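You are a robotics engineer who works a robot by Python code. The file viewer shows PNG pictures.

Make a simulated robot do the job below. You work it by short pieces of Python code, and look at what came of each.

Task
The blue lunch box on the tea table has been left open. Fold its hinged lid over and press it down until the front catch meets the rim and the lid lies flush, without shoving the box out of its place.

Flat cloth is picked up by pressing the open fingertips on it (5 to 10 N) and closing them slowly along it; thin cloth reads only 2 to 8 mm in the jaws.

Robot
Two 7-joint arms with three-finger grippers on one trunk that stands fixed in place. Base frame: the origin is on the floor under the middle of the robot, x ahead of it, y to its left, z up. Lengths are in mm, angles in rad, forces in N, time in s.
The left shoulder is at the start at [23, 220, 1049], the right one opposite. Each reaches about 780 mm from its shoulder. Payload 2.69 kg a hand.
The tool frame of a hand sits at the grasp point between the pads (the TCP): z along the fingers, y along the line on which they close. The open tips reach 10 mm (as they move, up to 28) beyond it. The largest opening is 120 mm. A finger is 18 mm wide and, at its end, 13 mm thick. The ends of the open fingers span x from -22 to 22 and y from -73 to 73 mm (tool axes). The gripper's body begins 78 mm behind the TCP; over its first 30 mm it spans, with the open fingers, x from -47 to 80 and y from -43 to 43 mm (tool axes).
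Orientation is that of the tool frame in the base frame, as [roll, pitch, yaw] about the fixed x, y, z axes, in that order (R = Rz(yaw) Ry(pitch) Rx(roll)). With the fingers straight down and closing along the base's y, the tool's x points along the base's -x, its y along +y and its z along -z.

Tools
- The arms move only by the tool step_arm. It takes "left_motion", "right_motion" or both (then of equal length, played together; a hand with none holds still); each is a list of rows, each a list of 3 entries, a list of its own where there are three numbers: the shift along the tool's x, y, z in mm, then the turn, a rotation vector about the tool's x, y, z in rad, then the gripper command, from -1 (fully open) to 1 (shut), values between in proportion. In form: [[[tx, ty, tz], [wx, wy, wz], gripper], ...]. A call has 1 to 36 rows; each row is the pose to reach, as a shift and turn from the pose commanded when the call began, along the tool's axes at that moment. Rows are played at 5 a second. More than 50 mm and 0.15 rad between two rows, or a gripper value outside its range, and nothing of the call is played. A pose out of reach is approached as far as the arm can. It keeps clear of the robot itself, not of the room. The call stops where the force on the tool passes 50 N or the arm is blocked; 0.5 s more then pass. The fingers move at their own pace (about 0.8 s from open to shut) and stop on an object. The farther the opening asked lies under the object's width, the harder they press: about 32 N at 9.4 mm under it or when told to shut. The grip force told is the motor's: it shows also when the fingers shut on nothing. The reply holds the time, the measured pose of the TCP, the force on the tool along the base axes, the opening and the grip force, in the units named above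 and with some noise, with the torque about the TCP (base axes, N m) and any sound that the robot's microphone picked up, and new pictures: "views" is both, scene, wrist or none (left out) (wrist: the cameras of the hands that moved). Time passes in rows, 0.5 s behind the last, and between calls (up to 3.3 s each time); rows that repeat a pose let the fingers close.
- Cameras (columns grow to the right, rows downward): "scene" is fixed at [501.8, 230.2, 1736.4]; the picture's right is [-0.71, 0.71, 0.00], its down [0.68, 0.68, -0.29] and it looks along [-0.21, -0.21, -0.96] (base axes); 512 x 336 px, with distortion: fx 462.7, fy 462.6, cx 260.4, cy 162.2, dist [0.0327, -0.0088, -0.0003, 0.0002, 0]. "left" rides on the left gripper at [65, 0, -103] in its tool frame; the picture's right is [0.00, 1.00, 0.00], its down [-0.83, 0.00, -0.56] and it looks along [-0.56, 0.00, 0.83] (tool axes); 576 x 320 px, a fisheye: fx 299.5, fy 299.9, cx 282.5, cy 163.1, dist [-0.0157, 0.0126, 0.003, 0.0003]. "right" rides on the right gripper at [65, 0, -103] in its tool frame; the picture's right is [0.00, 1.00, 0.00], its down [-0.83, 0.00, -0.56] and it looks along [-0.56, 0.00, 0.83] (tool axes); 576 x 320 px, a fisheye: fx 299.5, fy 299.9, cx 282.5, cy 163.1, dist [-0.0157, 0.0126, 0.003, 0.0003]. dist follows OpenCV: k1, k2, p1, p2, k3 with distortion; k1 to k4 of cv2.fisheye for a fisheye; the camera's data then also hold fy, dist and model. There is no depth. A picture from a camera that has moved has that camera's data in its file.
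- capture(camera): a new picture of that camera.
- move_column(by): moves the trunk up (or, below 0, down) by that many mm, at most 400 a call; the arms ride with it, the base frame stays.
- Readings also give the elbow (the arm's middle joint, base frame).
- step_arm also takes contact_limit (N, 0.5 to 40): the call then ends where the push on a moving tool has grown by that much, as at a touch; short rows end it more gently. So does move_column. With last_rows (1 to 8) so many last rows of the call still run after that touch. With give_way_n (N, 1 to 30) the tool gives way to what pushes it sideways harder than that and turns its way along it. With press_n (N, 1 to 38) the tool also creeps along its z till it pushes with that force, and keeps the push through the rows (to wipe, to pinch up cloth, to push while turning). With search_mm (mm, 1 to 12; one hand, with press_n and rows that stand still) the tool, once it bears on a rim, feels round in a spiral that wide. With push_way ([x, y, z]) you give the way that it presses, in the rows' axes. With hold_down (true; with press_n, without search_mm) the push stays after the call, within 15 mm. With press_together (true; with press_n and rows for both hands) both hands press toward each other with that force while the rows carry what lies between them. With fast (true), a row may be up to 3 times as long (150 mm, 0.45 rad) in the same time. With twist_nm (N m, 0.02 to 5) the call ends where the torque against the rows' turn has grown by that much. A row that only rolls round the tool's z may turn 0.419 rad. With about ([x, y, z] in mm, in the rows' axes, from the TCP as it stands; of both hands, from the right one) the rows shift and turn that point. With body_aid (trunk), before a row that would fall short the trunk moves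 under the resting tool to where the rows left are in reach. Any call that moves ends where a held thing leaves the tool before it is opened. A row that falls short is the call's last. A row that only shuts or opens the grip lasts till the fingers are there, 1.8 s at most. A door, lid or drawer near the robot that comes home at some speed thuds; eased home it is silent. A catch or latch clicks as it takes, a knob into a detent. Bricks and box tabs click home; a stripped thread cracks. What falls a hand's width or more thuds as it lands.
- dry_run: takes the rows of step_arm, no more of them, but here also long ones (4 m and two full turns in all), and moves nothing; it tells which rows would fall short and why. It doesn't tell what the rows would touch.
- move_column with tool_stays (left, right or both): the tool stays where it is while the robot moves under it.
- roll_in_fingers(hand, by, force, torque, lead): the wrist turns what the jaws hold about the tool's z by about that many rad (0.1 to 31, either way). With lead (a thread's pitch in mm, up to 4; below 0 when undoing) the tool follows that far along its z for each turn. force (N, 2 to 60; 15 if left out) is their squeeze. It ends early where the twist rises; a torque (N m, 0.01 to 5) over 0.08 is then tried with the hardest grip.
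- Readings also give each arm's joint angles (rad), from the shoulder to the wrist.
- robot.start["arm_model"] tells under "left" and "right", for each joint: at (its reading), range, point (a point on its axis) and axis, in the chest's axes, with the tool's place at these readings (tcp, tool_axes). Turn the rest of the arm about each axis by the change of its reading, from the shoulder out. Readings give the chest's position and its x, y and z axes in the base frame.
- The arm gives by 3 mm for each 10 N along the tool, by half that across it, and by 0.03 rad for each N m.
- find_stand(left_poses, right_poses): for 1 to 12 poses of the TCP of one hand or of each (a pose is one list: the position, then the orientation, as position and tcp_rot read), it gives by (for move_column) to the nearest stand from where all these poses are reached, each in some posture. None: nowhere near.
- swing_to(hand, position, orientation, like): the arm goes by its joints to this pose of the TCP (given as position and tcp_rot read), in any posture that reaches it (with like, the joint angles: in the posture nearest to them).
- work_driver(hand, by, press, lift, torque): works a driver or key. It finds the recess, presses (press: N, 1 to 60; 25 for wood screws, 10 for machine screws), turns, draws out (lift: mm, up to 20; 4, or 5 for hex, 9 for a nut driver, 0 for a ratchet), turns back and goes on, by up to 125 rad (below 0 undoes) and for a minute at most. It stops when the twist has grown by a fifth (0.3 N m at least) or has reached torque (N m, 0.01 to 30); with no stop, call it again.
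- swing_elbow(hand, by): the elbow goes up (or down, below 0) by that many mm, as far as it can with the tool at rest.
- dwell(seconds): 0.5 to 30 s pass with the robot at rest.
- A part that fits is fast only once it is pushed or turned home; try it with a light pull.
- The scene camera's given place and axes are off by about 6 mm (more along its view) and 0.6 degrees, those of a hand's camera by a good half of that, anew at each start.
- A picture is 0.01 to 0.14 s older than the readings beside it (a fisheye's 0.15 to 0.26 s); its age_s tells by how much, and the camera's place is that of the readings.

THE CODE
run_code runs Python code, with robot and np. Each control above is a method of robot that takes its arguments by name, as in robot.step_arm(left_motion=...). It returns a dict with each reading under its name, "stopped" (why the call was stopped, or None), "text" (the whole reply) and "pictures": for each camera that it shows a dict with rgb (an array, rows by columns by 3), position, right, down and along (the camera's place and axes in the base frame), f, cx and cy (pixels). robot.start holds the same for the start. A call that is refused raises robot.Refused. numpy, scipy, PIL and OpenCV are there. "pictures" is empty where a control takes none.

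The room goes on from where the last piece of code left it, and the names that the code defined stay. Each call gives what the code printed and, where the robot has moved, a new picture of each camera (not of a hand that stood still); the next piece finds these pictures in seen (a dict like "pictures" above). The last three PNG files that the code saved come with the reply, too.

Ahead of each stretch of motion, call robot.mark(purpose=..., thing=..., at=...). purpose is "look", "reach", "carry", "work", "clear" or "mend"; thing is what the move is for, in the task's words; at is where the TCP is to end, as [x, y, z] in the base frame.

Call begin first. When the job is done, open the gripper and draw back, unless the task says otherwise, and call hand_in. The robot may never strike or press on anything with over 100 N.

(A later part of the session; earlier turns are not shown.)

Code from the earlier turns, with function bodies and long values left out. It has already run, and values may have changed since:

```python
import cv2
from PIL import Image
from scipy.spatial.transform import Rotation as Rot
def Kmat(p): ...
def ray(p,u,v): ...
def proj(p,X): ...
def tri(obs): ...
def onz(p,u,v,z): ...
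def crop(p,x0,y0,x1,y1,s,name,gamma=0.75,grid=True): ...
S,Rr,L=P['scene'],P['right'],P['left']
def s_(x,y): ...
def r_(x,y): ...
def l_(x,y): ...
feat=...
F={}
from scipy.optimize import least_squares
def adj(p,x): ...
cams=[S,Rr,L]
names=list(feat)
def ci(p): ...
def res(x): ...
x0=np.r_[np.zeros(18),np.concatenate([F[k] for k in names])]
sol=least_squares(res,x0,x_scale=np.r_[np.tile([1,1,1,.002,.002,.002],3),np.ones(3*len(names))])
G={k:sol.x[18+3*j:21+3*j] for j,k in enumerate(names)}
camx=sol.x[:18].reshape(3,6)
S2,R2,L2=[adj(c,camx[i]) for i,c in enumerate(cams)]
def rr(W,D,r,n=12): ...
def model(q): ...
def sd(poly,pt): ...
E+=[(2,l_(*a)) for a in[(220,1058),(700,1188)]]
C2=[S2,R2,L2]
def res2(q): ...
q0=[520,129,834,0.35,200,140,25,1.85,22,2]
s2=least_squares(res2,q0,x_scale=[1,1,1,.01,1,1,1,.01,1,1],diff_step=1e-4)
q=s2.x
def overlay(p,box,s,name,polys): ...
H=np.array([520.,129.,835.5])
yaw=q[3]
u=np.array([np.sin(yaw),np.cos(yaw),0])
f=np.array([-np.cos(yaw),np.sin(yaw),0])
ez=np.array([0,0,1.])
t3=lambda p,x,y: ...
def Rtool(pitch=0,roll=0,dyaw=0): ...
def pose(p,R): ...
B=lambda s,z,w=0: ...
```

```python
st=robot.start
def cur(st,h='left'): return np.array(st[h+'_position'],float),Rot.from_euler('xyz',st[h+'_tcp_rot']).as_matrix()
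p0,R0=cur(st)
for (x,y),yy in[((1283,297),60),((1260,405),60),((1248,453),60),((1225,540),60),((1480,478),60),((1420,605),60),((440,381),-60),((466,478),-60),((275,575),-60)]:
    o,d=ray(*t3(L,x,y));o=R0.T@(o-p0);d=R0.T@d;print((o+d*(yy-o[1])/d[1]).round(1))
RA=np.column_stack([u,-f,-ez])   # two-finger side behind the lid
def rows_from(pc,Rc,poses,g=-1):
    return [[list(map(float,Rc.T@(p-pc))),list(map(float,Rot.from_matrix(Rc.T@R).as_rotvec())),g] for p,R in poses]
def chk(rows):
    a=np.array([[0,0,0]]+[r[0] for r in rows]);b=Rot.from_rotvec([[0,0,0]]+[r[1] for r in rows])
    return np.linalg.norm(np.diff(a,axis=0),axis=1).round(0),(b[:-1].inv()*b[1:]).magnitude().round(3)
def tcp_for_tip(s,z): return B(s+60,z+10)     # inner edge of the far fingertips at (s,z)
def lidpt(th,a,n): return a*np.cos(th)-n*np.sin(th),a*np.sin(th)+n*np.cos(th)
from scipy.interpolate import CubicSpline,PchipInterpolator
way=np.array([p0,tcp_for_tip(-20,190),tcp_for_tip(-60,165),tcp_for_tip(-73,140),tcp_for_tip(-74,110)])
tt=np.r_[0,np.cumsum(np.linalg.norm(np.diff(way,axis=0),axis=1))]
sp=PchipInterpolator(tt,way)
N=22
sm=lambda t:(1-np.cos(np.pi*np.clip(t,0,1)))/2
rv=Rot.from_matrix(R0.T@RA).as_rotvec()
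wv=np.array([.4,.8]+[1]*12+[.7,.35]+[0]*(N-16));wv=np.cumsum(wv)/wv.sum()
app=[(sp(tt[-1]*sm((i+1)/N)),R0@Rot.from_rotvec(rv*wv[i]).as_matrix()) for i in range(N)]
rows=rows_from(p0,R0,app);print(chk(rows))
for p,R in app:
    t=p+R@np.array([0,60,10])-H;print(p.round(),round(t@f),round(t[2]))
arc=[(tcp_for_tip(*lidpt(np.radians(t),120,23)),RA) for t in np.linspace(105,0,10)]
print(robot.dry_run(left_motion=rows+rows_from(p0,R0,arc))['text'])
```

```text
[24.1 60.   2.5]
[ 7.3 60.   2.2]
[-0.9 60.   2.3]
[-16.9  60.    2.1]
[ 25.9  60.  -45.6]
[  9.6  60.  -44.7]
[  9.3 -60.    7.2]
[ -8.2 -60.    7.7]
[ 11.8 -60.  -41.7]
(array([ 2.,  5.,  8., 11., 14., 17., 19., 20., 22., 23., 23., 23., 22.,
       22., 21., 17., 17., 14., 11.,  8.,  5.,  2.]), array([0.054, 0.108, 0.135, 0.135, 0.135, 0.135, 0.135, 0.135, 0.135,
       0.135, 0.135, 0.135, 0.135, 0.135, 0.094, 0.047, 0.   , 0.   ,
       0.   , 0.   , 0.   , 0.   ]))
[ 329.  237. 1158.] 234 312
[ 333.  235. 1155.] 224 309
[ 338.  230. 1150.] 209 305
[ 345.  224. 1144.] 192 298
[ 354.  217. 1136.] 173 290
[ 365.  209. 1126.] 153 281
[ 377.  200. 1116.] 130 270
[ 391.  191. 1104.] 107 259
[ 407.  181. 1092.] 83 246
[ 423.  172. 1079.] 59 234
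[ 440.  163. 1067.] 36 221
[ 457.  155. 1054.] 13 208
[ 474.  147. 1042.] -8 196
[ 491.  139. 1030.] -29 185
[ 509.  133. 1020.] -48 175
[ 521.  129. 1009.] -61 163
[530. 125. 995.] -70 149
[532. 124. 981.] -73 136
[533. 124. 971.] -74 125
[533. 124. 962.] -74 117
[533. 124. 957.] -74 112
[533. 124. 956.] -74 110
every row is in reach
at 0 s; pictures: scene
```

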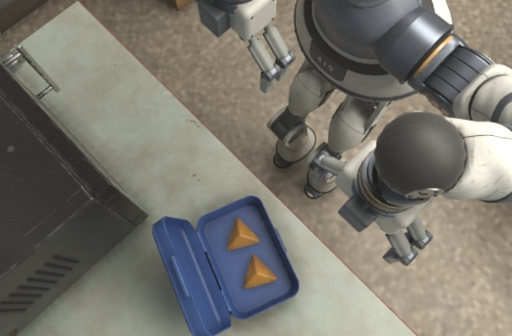

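```python
robot.mark(purpose="reach",thing="lunch box lid",at=[float(v) for v in app[-1][0].round()])
st=robot.step_arm(left_motion=rows)
pc,Rc=app[-1]
print(st['text'])
```

```text
time_s: 5.0
left_position: [533.1, 124.0, 957.6]
left_tcp_rot: [3.141, 0.001, 1.22]
left_force: [-0.2, 0.1, 0.0]
left_wrist_torque: [0.01, -0.01, -0.03]
left_grip_width: 120.1
left_grip_force: 0.2
left_joint angles: [2.199, 0.201, 1.25, 0.836, -1.141, -1.642, -1.328]
left_elbow: [297.5, 253.6, 1148.3]
right_position: [279.3, -30.2, 1168.7]
right_tcp_rot: [3.142, 0.001, -3.141]
right_force: [0.2, -0.5, -0.1]
right_wrist_torque: [0.0, -0.01, 0.0]
right_grip_width: 120.2
right_grip_force: 0.0
right_joint angles: [2.951, 0.213, 1.271, 1.391, -0.501, -1.784, 1.124]
right_elbow: [157.0, -256.9, 1308.7]
left joints allow a turn about the tool's z of: [1.571, -4.538]
trunk travel left (down, up): [-412.0, 26.0]
chest position: [5.1, 0.7, 1054.8]
chest axes: [[0.9674, 0.0, -0.2532], [0.0, 1.0, 0.0], [0.2532, 0.0, 0.9674]]
at 5 s; pictures: scene, left
```

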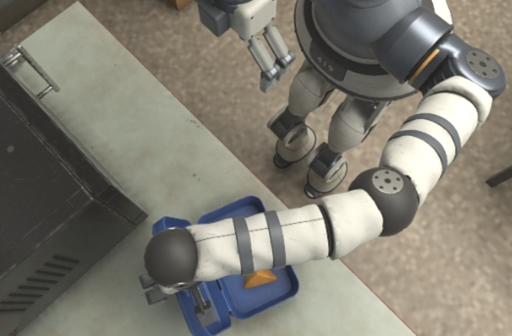

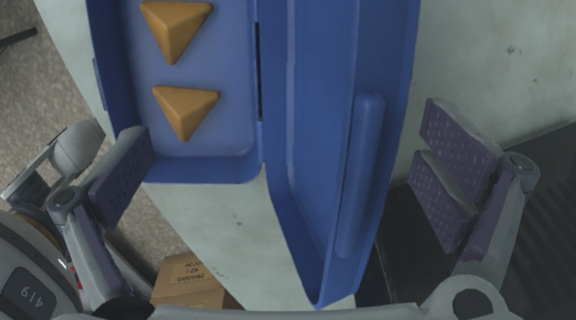

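```python
overlay(seen['left'],(0,0,576,320),3,'a.png',model(q))
```

```text
at 5 s; pictures: a.png
```

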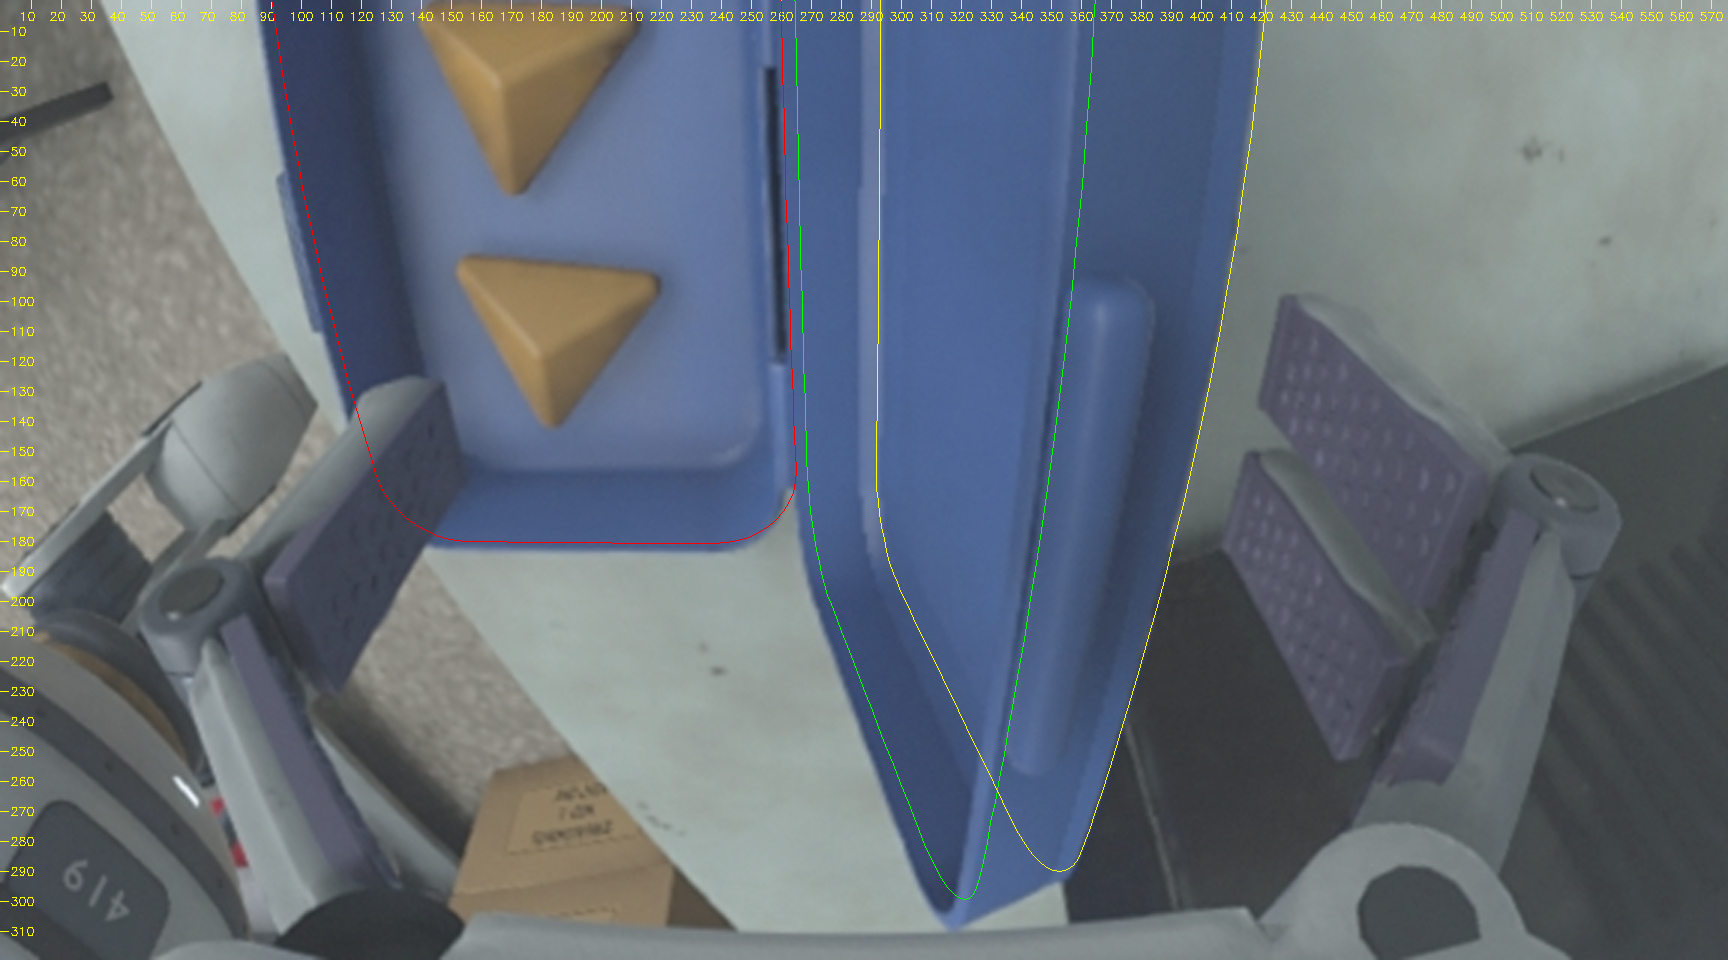

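```python
A_,N_=119,22
def tip(thd):
    th=np.radians(thd)
    if thd>=90:
        s,z=lidpt(th,138,N_);return s,z-(138-A_)
    return lidpt(th,A_,N_)
Lprev=seen['left']
ps=[tcp_for_tip(-69,109.5),tcp_for_tip(-63,109)]+[tcp_for_tip(*tip(t)) for t in(105,102.5,100,97.5)]
rows=rows_from(pc,Rc,[(p,RA) for p in ps]);print(chk(rows))
robot.mark(purpose="work",thing="lunch box lid",at=[float(v) for v in tcp_for_tip(*tip(0)).round()])
st=robot.step_arm(left_motion=rows,contact_limit=5)
if not st['stopped']: pc,Rc=ps[-1],RA
print(st['text'])
def qq(t): 
    a=q.copy();a[7]=np.radians(t);return a
c=robot.capture(camera='left')['pictures']['left']
overlay(c,(0,0,576,320),3,'a.png',model(qq(97.5)))
```

```text
(array([5., 6., 6., 6., 6., 6.]), array([0., 0., 0., 0., 0., 0.]))
time_s: 6.7
left_position: [502.3, 137.2, 962.2]
left_tcp_rot: [3.138, -0.002, 1.221]
left_force: [-0.3, -0.1, 0.1]
left_wrist_torque: [-0.04, 0.0, -0.03]
left_grip_width: 120.1
left_grip_force: 0.3
left_joint angles: [2.238, 0.358, 1.293, 1.133, -1.171, -1.623, -1.189]
left_elbow: [285.3, 296.4, 1161.1]
right_position: [279.2, -30.0, 1168.7]
right_tcp_rot: [3.142, 0.001, -3.141]
right_force: [-0.2, 0.0, 0.4]
right_wrist_torque: [0.0, -0.02, 0.04]
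right_grip_width: 120.2
right_grip_force: 0.1
right_joint angles: [2.948, 0.213, 1.269, 1.395, -0.501, -1.78, 1.122]
right_elbow: [155.8, -255.9, 1310.0]
left joints allow a turn about the tool's z of: [1.745, -4.887]
trunk travel left (down, up): [-412.0, 26.0]
chest position: [3.1, 0.5, 1054.7]
chest axes: [[0.9683, -0.0001, -0.2496], [0.0, 1.0, -0.0001], [0.2496, 0.0001, 0.9683]]
at 7 s; pictures: scene, left, a.png
```

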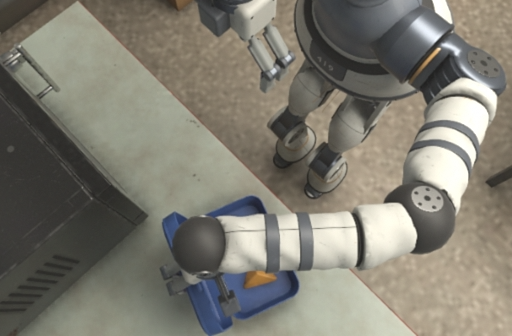

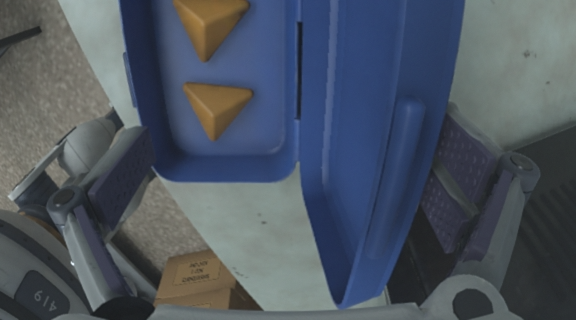

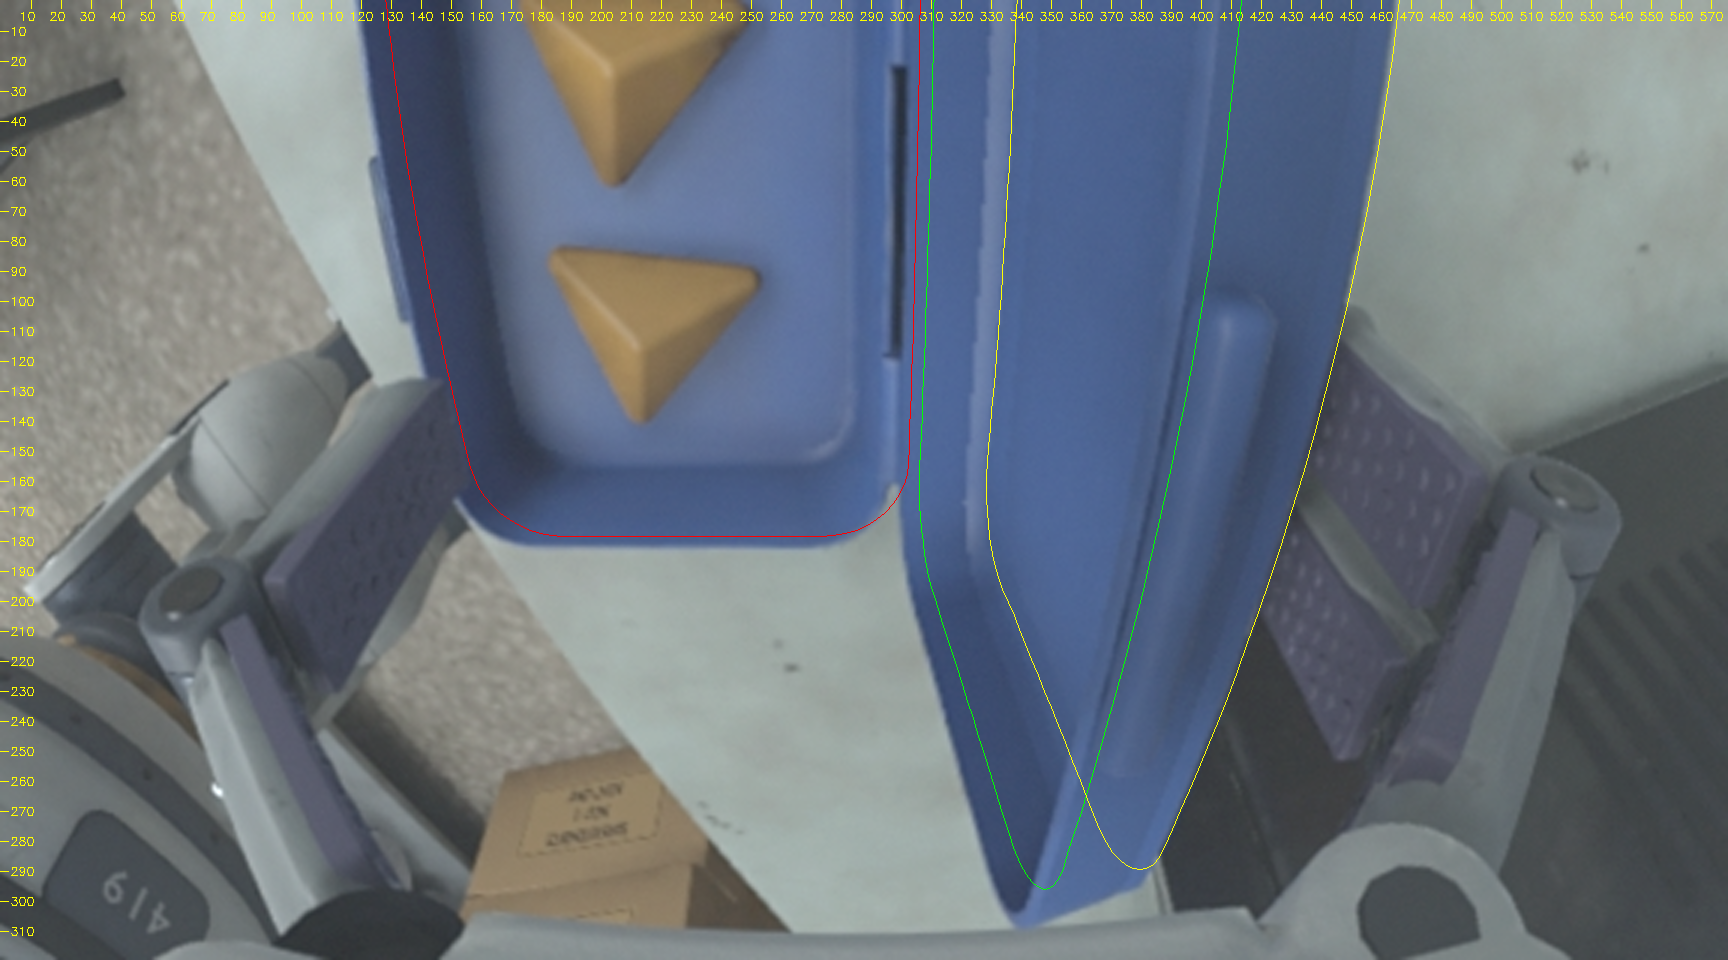

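```python
def shift(a,b,box):
    x0,y0,x1,y1=box
    g=lambda im:cv2.cvtColor(im,cv2.COLOR_RGB2GRAY).astype(np.float32)
    W=np.array([[1,0,x0],[0,1,y0]],np.float32)
    cc,W=cv2.findTransformECC(g(a)[y0:y1,x0:x1],g(b),W,cv2.MOTION_TRANSLATION)
    return cc,W[:,2]-[x0,y0]
sh=shift(S['rgb'],seen['scene']['rgb'],(245,275,305,322));print(sh)
assert np.linalg.norm(sh[1])<2
ths=[95.5,92.5]+list(np.linspace(88.5,16,18))+[12.5,10]
ps=[tcp_for_tip(*tip(t)) for t in ths]
rows=rows_from(pc,Rc,[(p,RA) for p in ps]);print(chk(rows)[0])
st=robot.step_arm(left_motion=rows)
if not st['stopped']: pc,Rc=ps[-1],RA
print(pc,st['text'])
c=robot.capture(camera='left')['pictures']['left']
overlay(c,(0,0,576,320),3,'a.png',model(qq(10)))
```

```text
(0.9989150883271112, array([ 0.01817322, -0.10845947]))
[5. 7. 9. 9. 9. 9. 9. 9. 9. 9. 9. 9. 9. 9. 9. 9. 9. 9. 9. 9. 7. 5.]
[357.16981101 188.53261568 887.82990371] time_s: 11.4
left_position: [357.6, 189.5, 888.7]
left_tcp_rot: [3.14, 0.0, 1.219]
left_force: [0.3, 0.8, -0.7]
left_wrist_torque: [0.0, -0.01, -0.01]
left_grip_width: 120.1
left_grip_force: 0.0
left_joint angles: [2.307, 0.838, 1.204, 2.044, -1.29, -1.431, -0.794]
left_elbow: [220.0, 419.1, 1141.5]
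right_position: [279.3, -30.1, 1168.7]
right_tcp_rot: [3.142, 0.001, -3.141]
right_force: [-0.3, 0.0, -0.1]
right_wrist_torque: [0.04, 0.02, 0.01]
right_grip_width: 120.2
right_grip_force: 0.1
right_joint angles: [2.953, 0.213, 1.272, 1.391, -0.499, -1.784, 1.124]
right_elbow: [154.6, -258.3, 1309.2]
left joints allow a turn about the tool's z of: [2.269, -4.712]
trunk travel left (down, up): [-412.0, 26.0]
chest position: [3.7, 0.3, 1053.6]
chest axes: [[0.9671, 0.0, -0.2544], [0.0, 1.0, -0.0001], [0.2544, 0.0001, 0.9671]]
heard: click
at 11 s; pictures: scene, left, a.png
```

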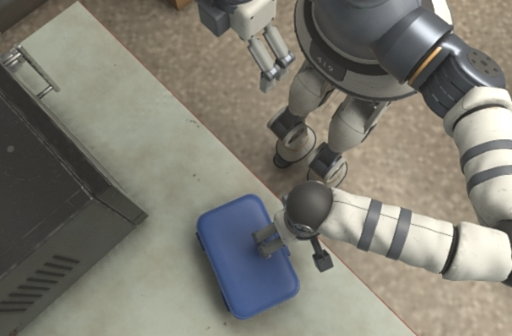

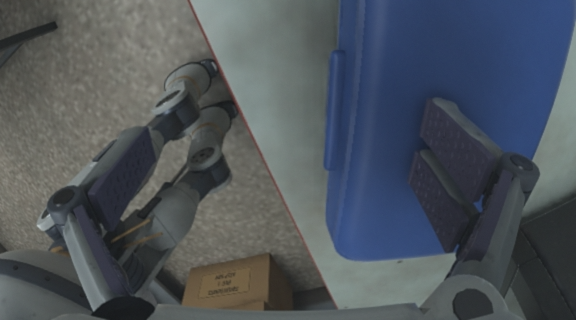

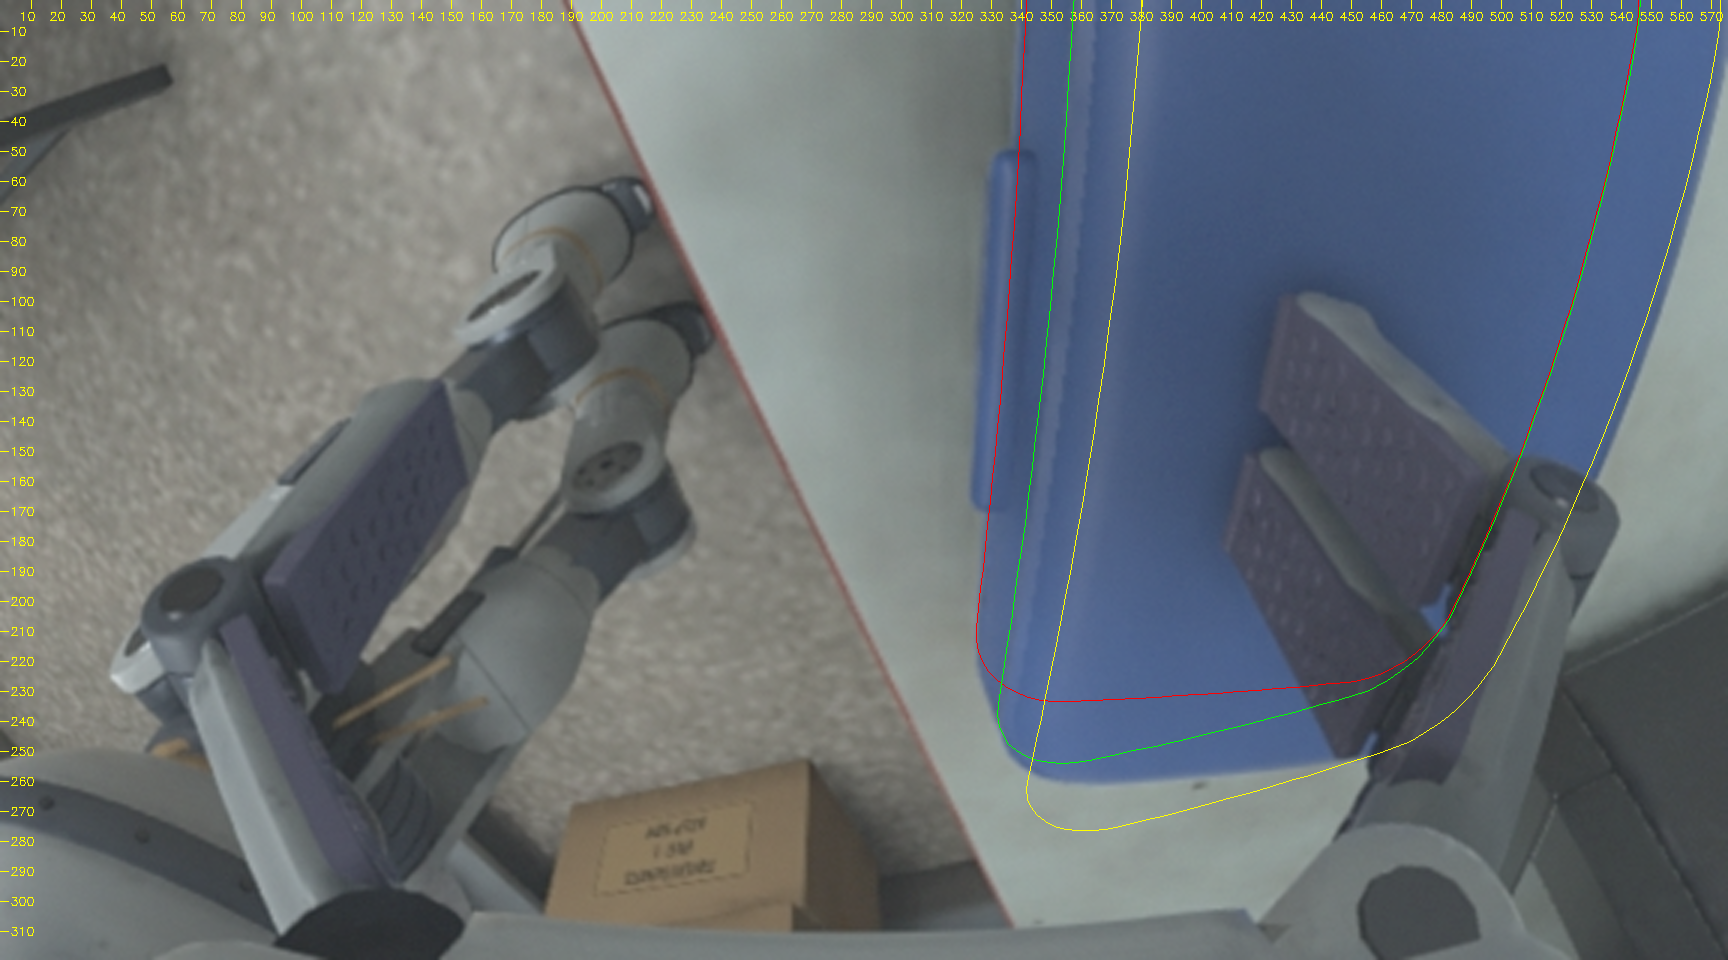

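```python
ps=[tcp_for_tip(s,z) for s,z in[(116,38),(118,34),(119,31),(119,29)]+[(119,z) for z in np.arange(27.5,10,-1.5)]]
rows=rows_from(pc,Rc,[(p,RA) for p in ps]);print(chk(rows)[0])
robot.mark(purpose="work",thing="lunch box lid",at=[float(v) for v in tcp_for_tip(119,20).round()])
st=robot.step_arm(left_motion=rows,contact_limit=12)
print(st['text'])
c=robot.capture(camera='left')['pictures']['left']
overlay(c,(0,0,576,320),3,'a.png',model(qq(0)))
cr=robot.capture(camera='right')['pictures']['right']
crop(cr,295,50,440,200,7,'b.png')
```

```text
[5. 4. 3. 2. 2. 2. 2. 2. 2. 2. 2. 2. 2. 2. 2. 2.]
time_s: 12.9
left_position: [354.2, 190.7, 883.9]
left_tcp_rot: [3.124, -0.001, 1.223]
left_force: [0.2, -1.8, 2.6]
left_wrist_torque: [-0.06, -0.17, -0.08]
left_grip_width: 120.1
left_grip_force: 0.1
left_joint angles: [2.309, 0.859, 1.19, 2.079, -1.314, -1.407, -0.778]
left_elbow: [211.1, 422.5, 1139.6]
right_position: [279.2, -30.3, 1168.8]
right_tcp_rot: [3.142, 0.003, -3.141]
right_force: [0.3, -0.4, 0.8]
right_wrist_torque: [0.0, 0.01, 0.03]
right_grip_width: 120.2
right_grip_force: 0.0
right_joint angles: [2.953, 0.213, 1.272, 1.391, -0.499, -1.784, 1.124]
right_elbow: [154.6, -258.3, 1309.2]
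left joints allow a turn about the tool's z of: [2.269, -4.712]
trunk travel left (down, up): [-411.0, 26.0]
chest position: [3.6, 0.1, 1053.6]
chest axes: [[0.9671, 0.0, -0.2544], [0.0, 1.0, 0.0001], [0.2544, -0.0001, 0.9671]]
stopped in row 5 (left hand): the force on the tool changed by as much as was asked; the commanded pose now lies on the row's line, as far along as the tool got
at 13 s; pictures: scene, left, a.png, b.png
```

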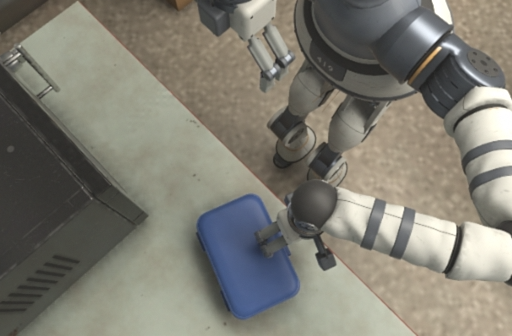

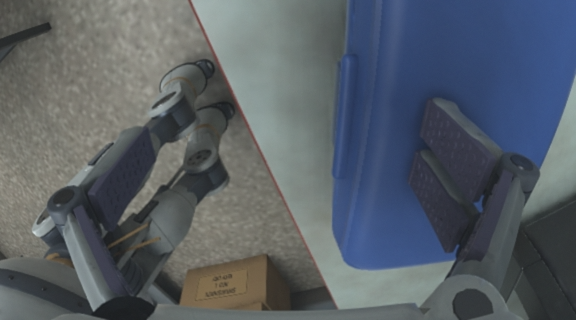

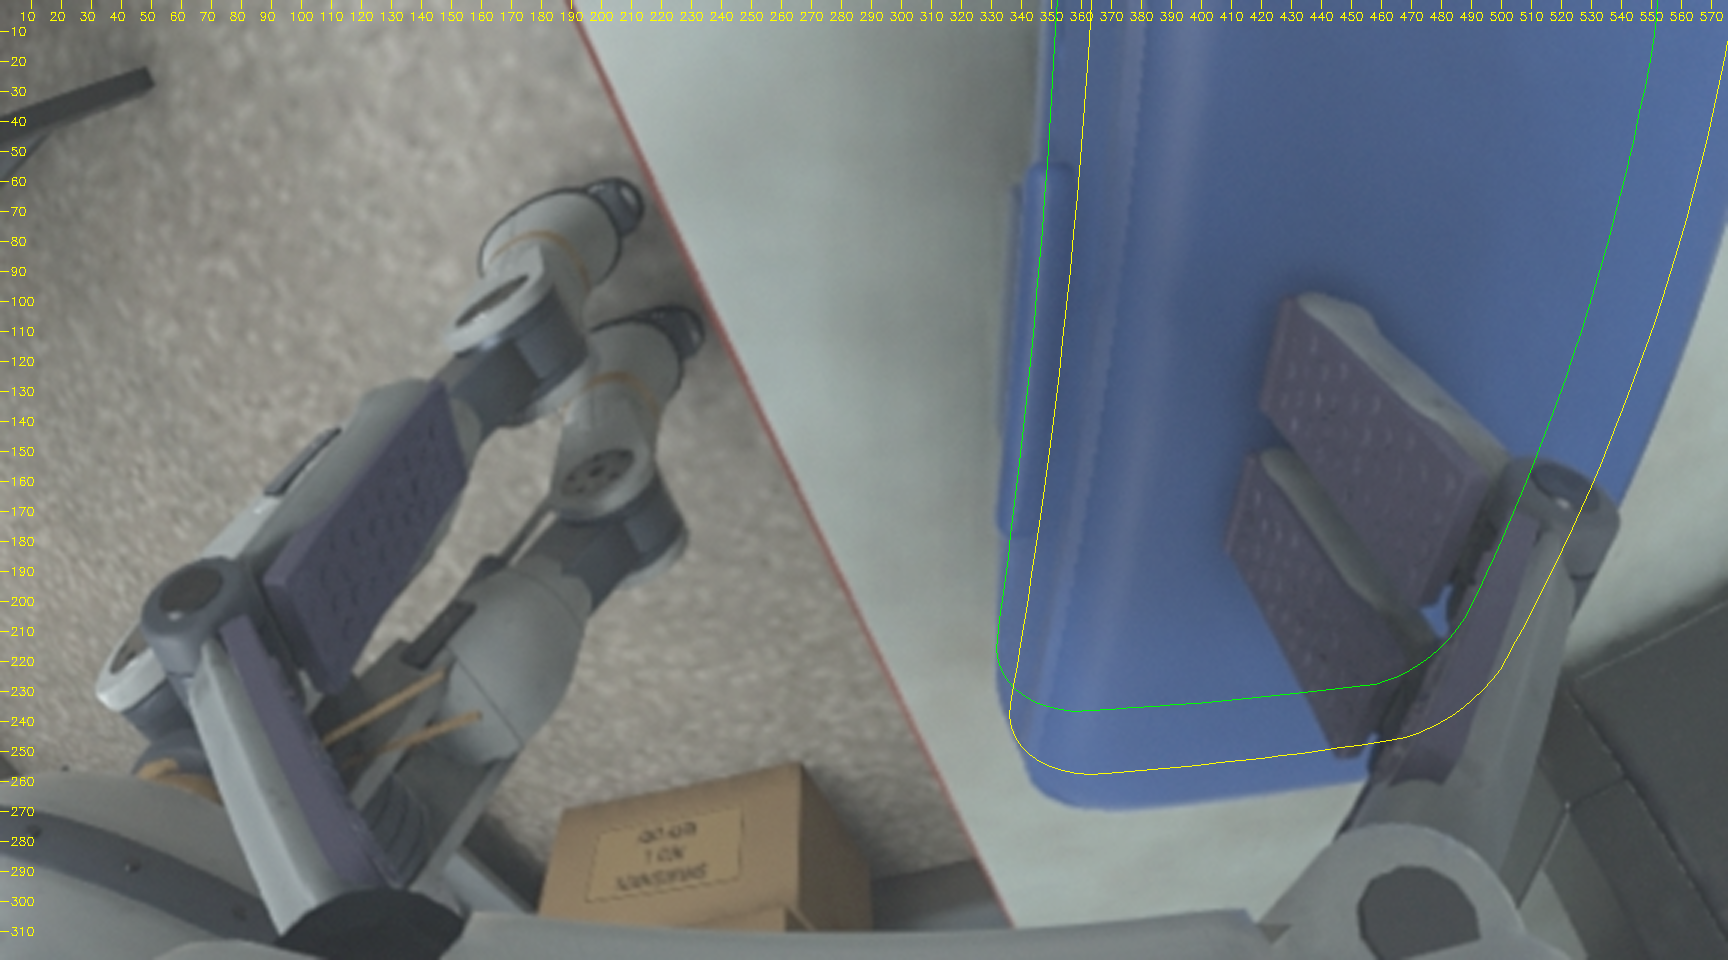

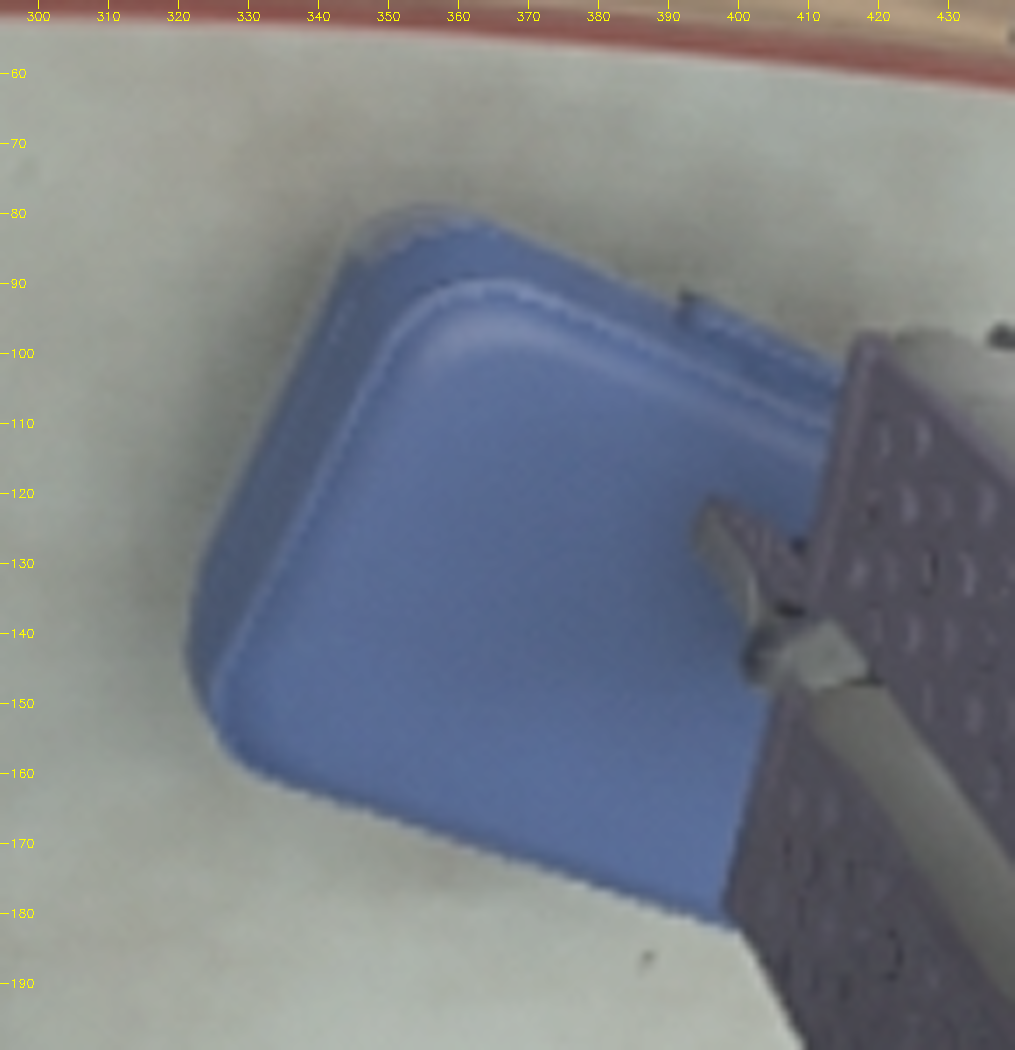

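```python
def avg(cam,n=6):
    ps=[robot.capture(camera=cam)['pictures'][cam] for _ in range(n)]
    p=dict(ps[-1]);p['rgb']=np.mean([x['rgb'] for x in ps],0).astype(np.uint8);return p
cs=seen['scene']
cr2=adj(cr,camx[1]);cs2=adj(cs,camx[0])
tabs={}
for k in('tabR','tabL'):
    d=G[k]-q[:3];th=q[7]
    a=(d@f)*np.cos(th)+d[2]*np.sin(th);n=-(d@f)*np.sin(th)+d[2]*np.cos(th);tabs[k]=(a,n,d@u);print(k,np.round(tabs[k],1))
def tabline(t): return np.array([q[:3]+lidpt(np.radians(t),a,n)[0]*f+lidpt(np.radians(t),a,n)[1]*ez+w*u for a,n,w in tabs.values()])
overlay(cr2,(310,70,430,190),9,'a.png',[model(qq(0))[1],model(qq(4))[1],model(qq(0))[2],tabline(0)])
overlay(cs2,(185,185,310,325),8,'b.png',[model(qq(0))[1],model(qq(4))[1],model(qq(0))[2],tabline(0)])
a=crop(Rr,315,70,420,125,10,'c.png');b=crop(cr,315,70,420,125,10,'c.png');Image.fromarray(np.vstack([a,b])).save('c.png')
print(Rr['position'],cr['position'],Rr['along'],cr['along'])
print(shift(Rr['rgb'],cr['rgb'],(190,40,300,120)))
for t in(0,2,4): print(t,proj(c,tabline(t)).round(1))
```

```text
tabR [147.6   2.7 -33.9]
tabL [147.5   2.2  34.7]
[ 215.2  -28.5 1271. ] [ 215.   -28.7 1271.1] [ 0.5561  0.0019 -0.8312] [ 0.5564  0.0022 -0.8309]
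(0.9972190740174994, array([ 0.24159241, -0.06178284]))
0 [[331.  161. ]
 [340.2  46.7]]
2 [[332.7 165.8]
 [342.5  48.8]]
4 [[334.7 170.9]
 [345.4  51.1]]
at 13 s; pictures: a.png, b.png, c.png
```

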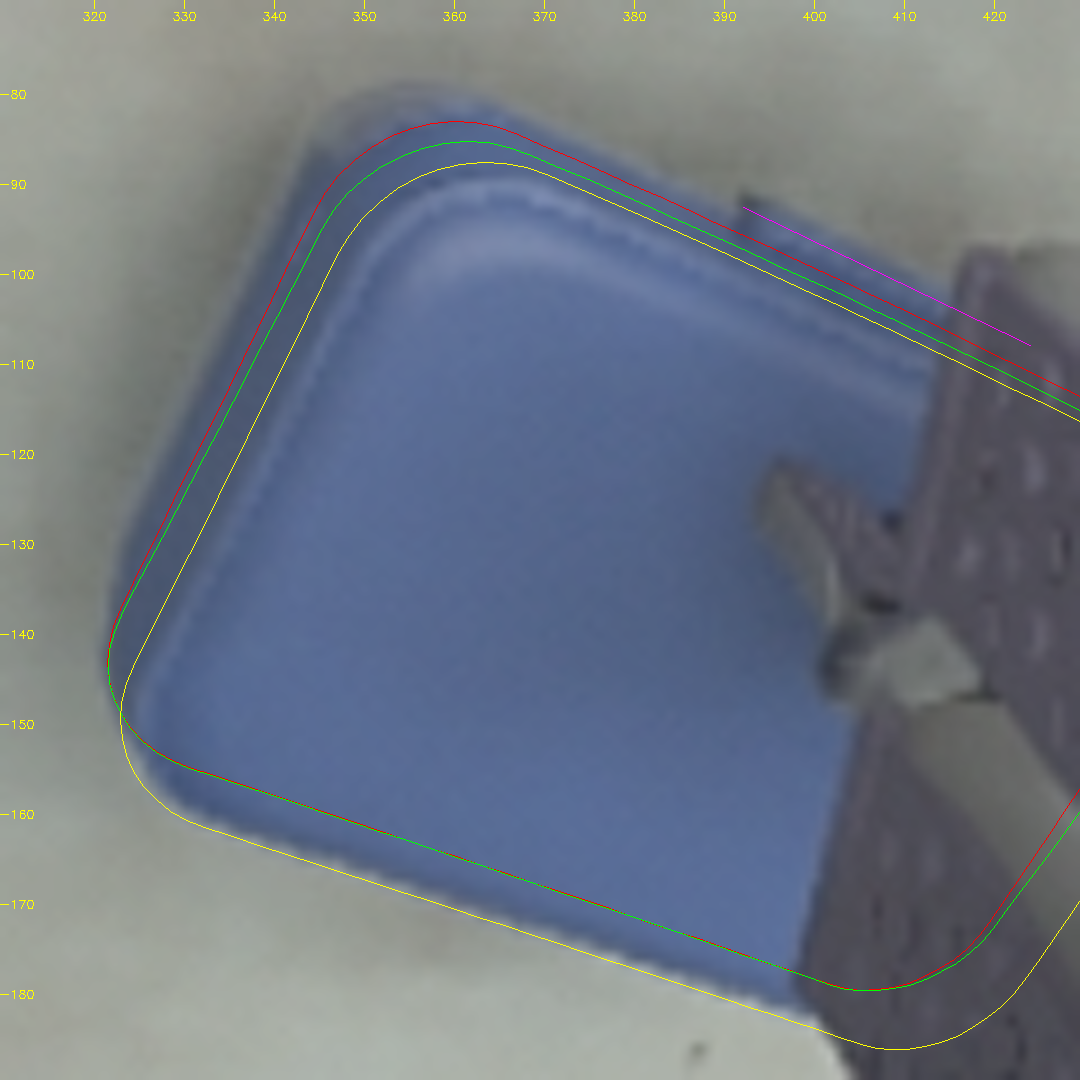

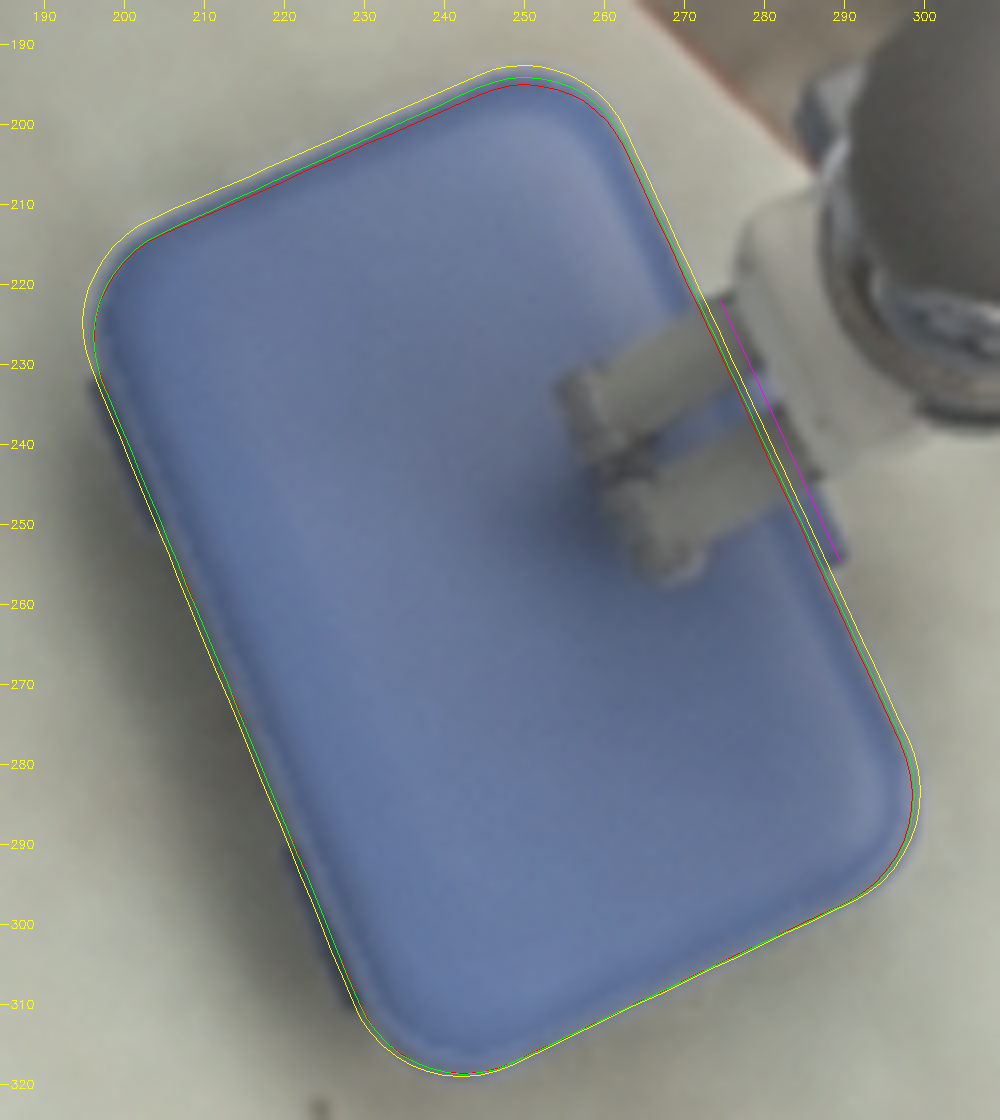

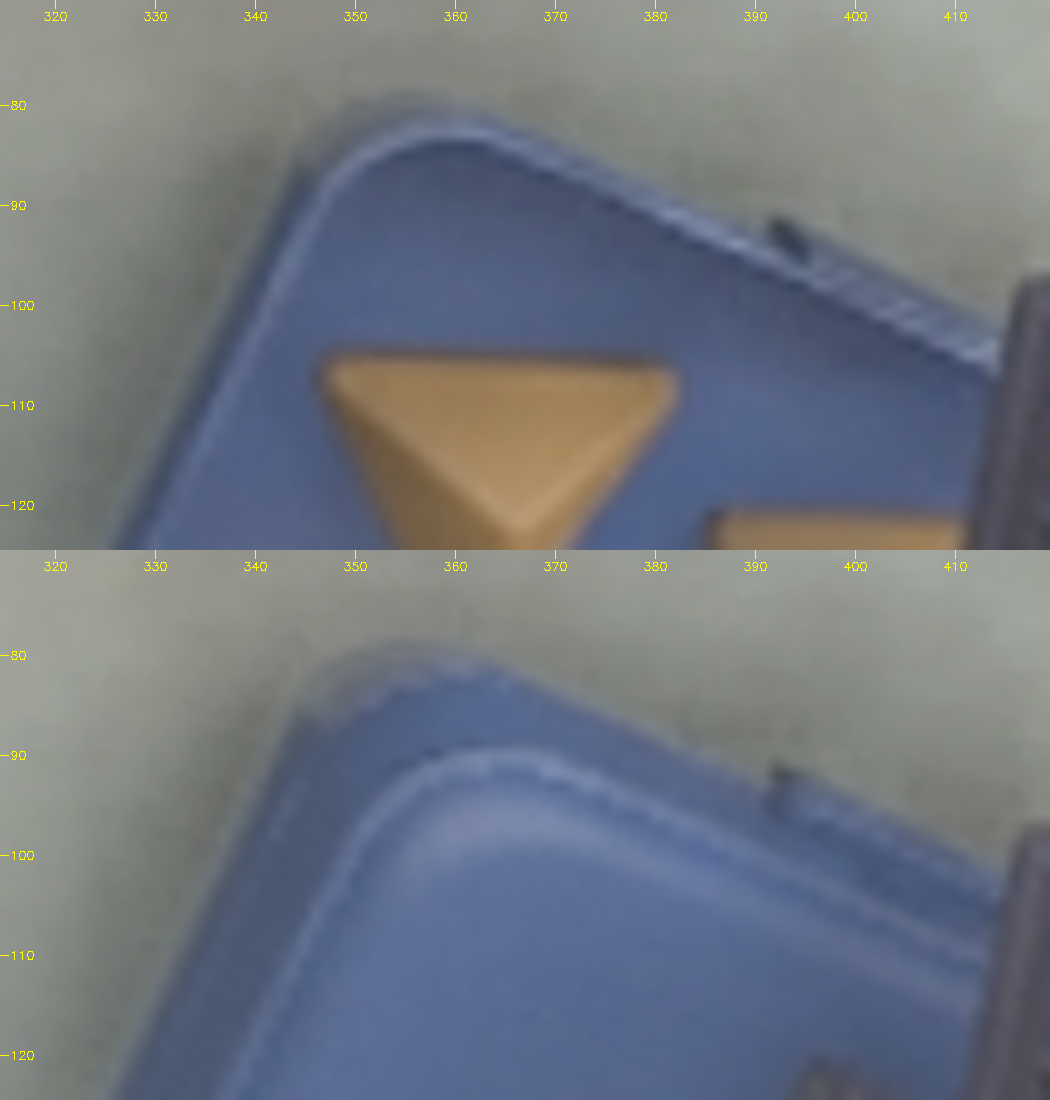

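```python
import os;print(os.listdir('.'))
def enh(p,box,s,name):
    x0,y0,x1,y1=box
    g=p['rgb'].astype(float)
    sub=g[y0:y1,x0:x1];lo=np.percentile(sub,1,axis=(0,1));hi=np.percentile(sub,80,axis=(0,1))+15
    pp=dict(p);pp['rgb']=np.clip((g-lo)/(hi-lo)*230,0,255).astype(np.uint8)
    return crop(pp,*box,s,name,gamma=.8)
enh(c,(310,30,440,285),5,'a.png')
enh(Lprev,(290,70,430,320),5,'b.png')
enh(Lprev,(70,30,150,130),9,'c.png')
```

```text
['now.json', '.link', '.new', 'a.png', '.mark', 'c.png', 'scene.png', '.shown', 'printed.txt', 'left.png', 'pics', 'b.png', 'right.png']
at 13 s; pictures: a.png, b.png, c.png
```

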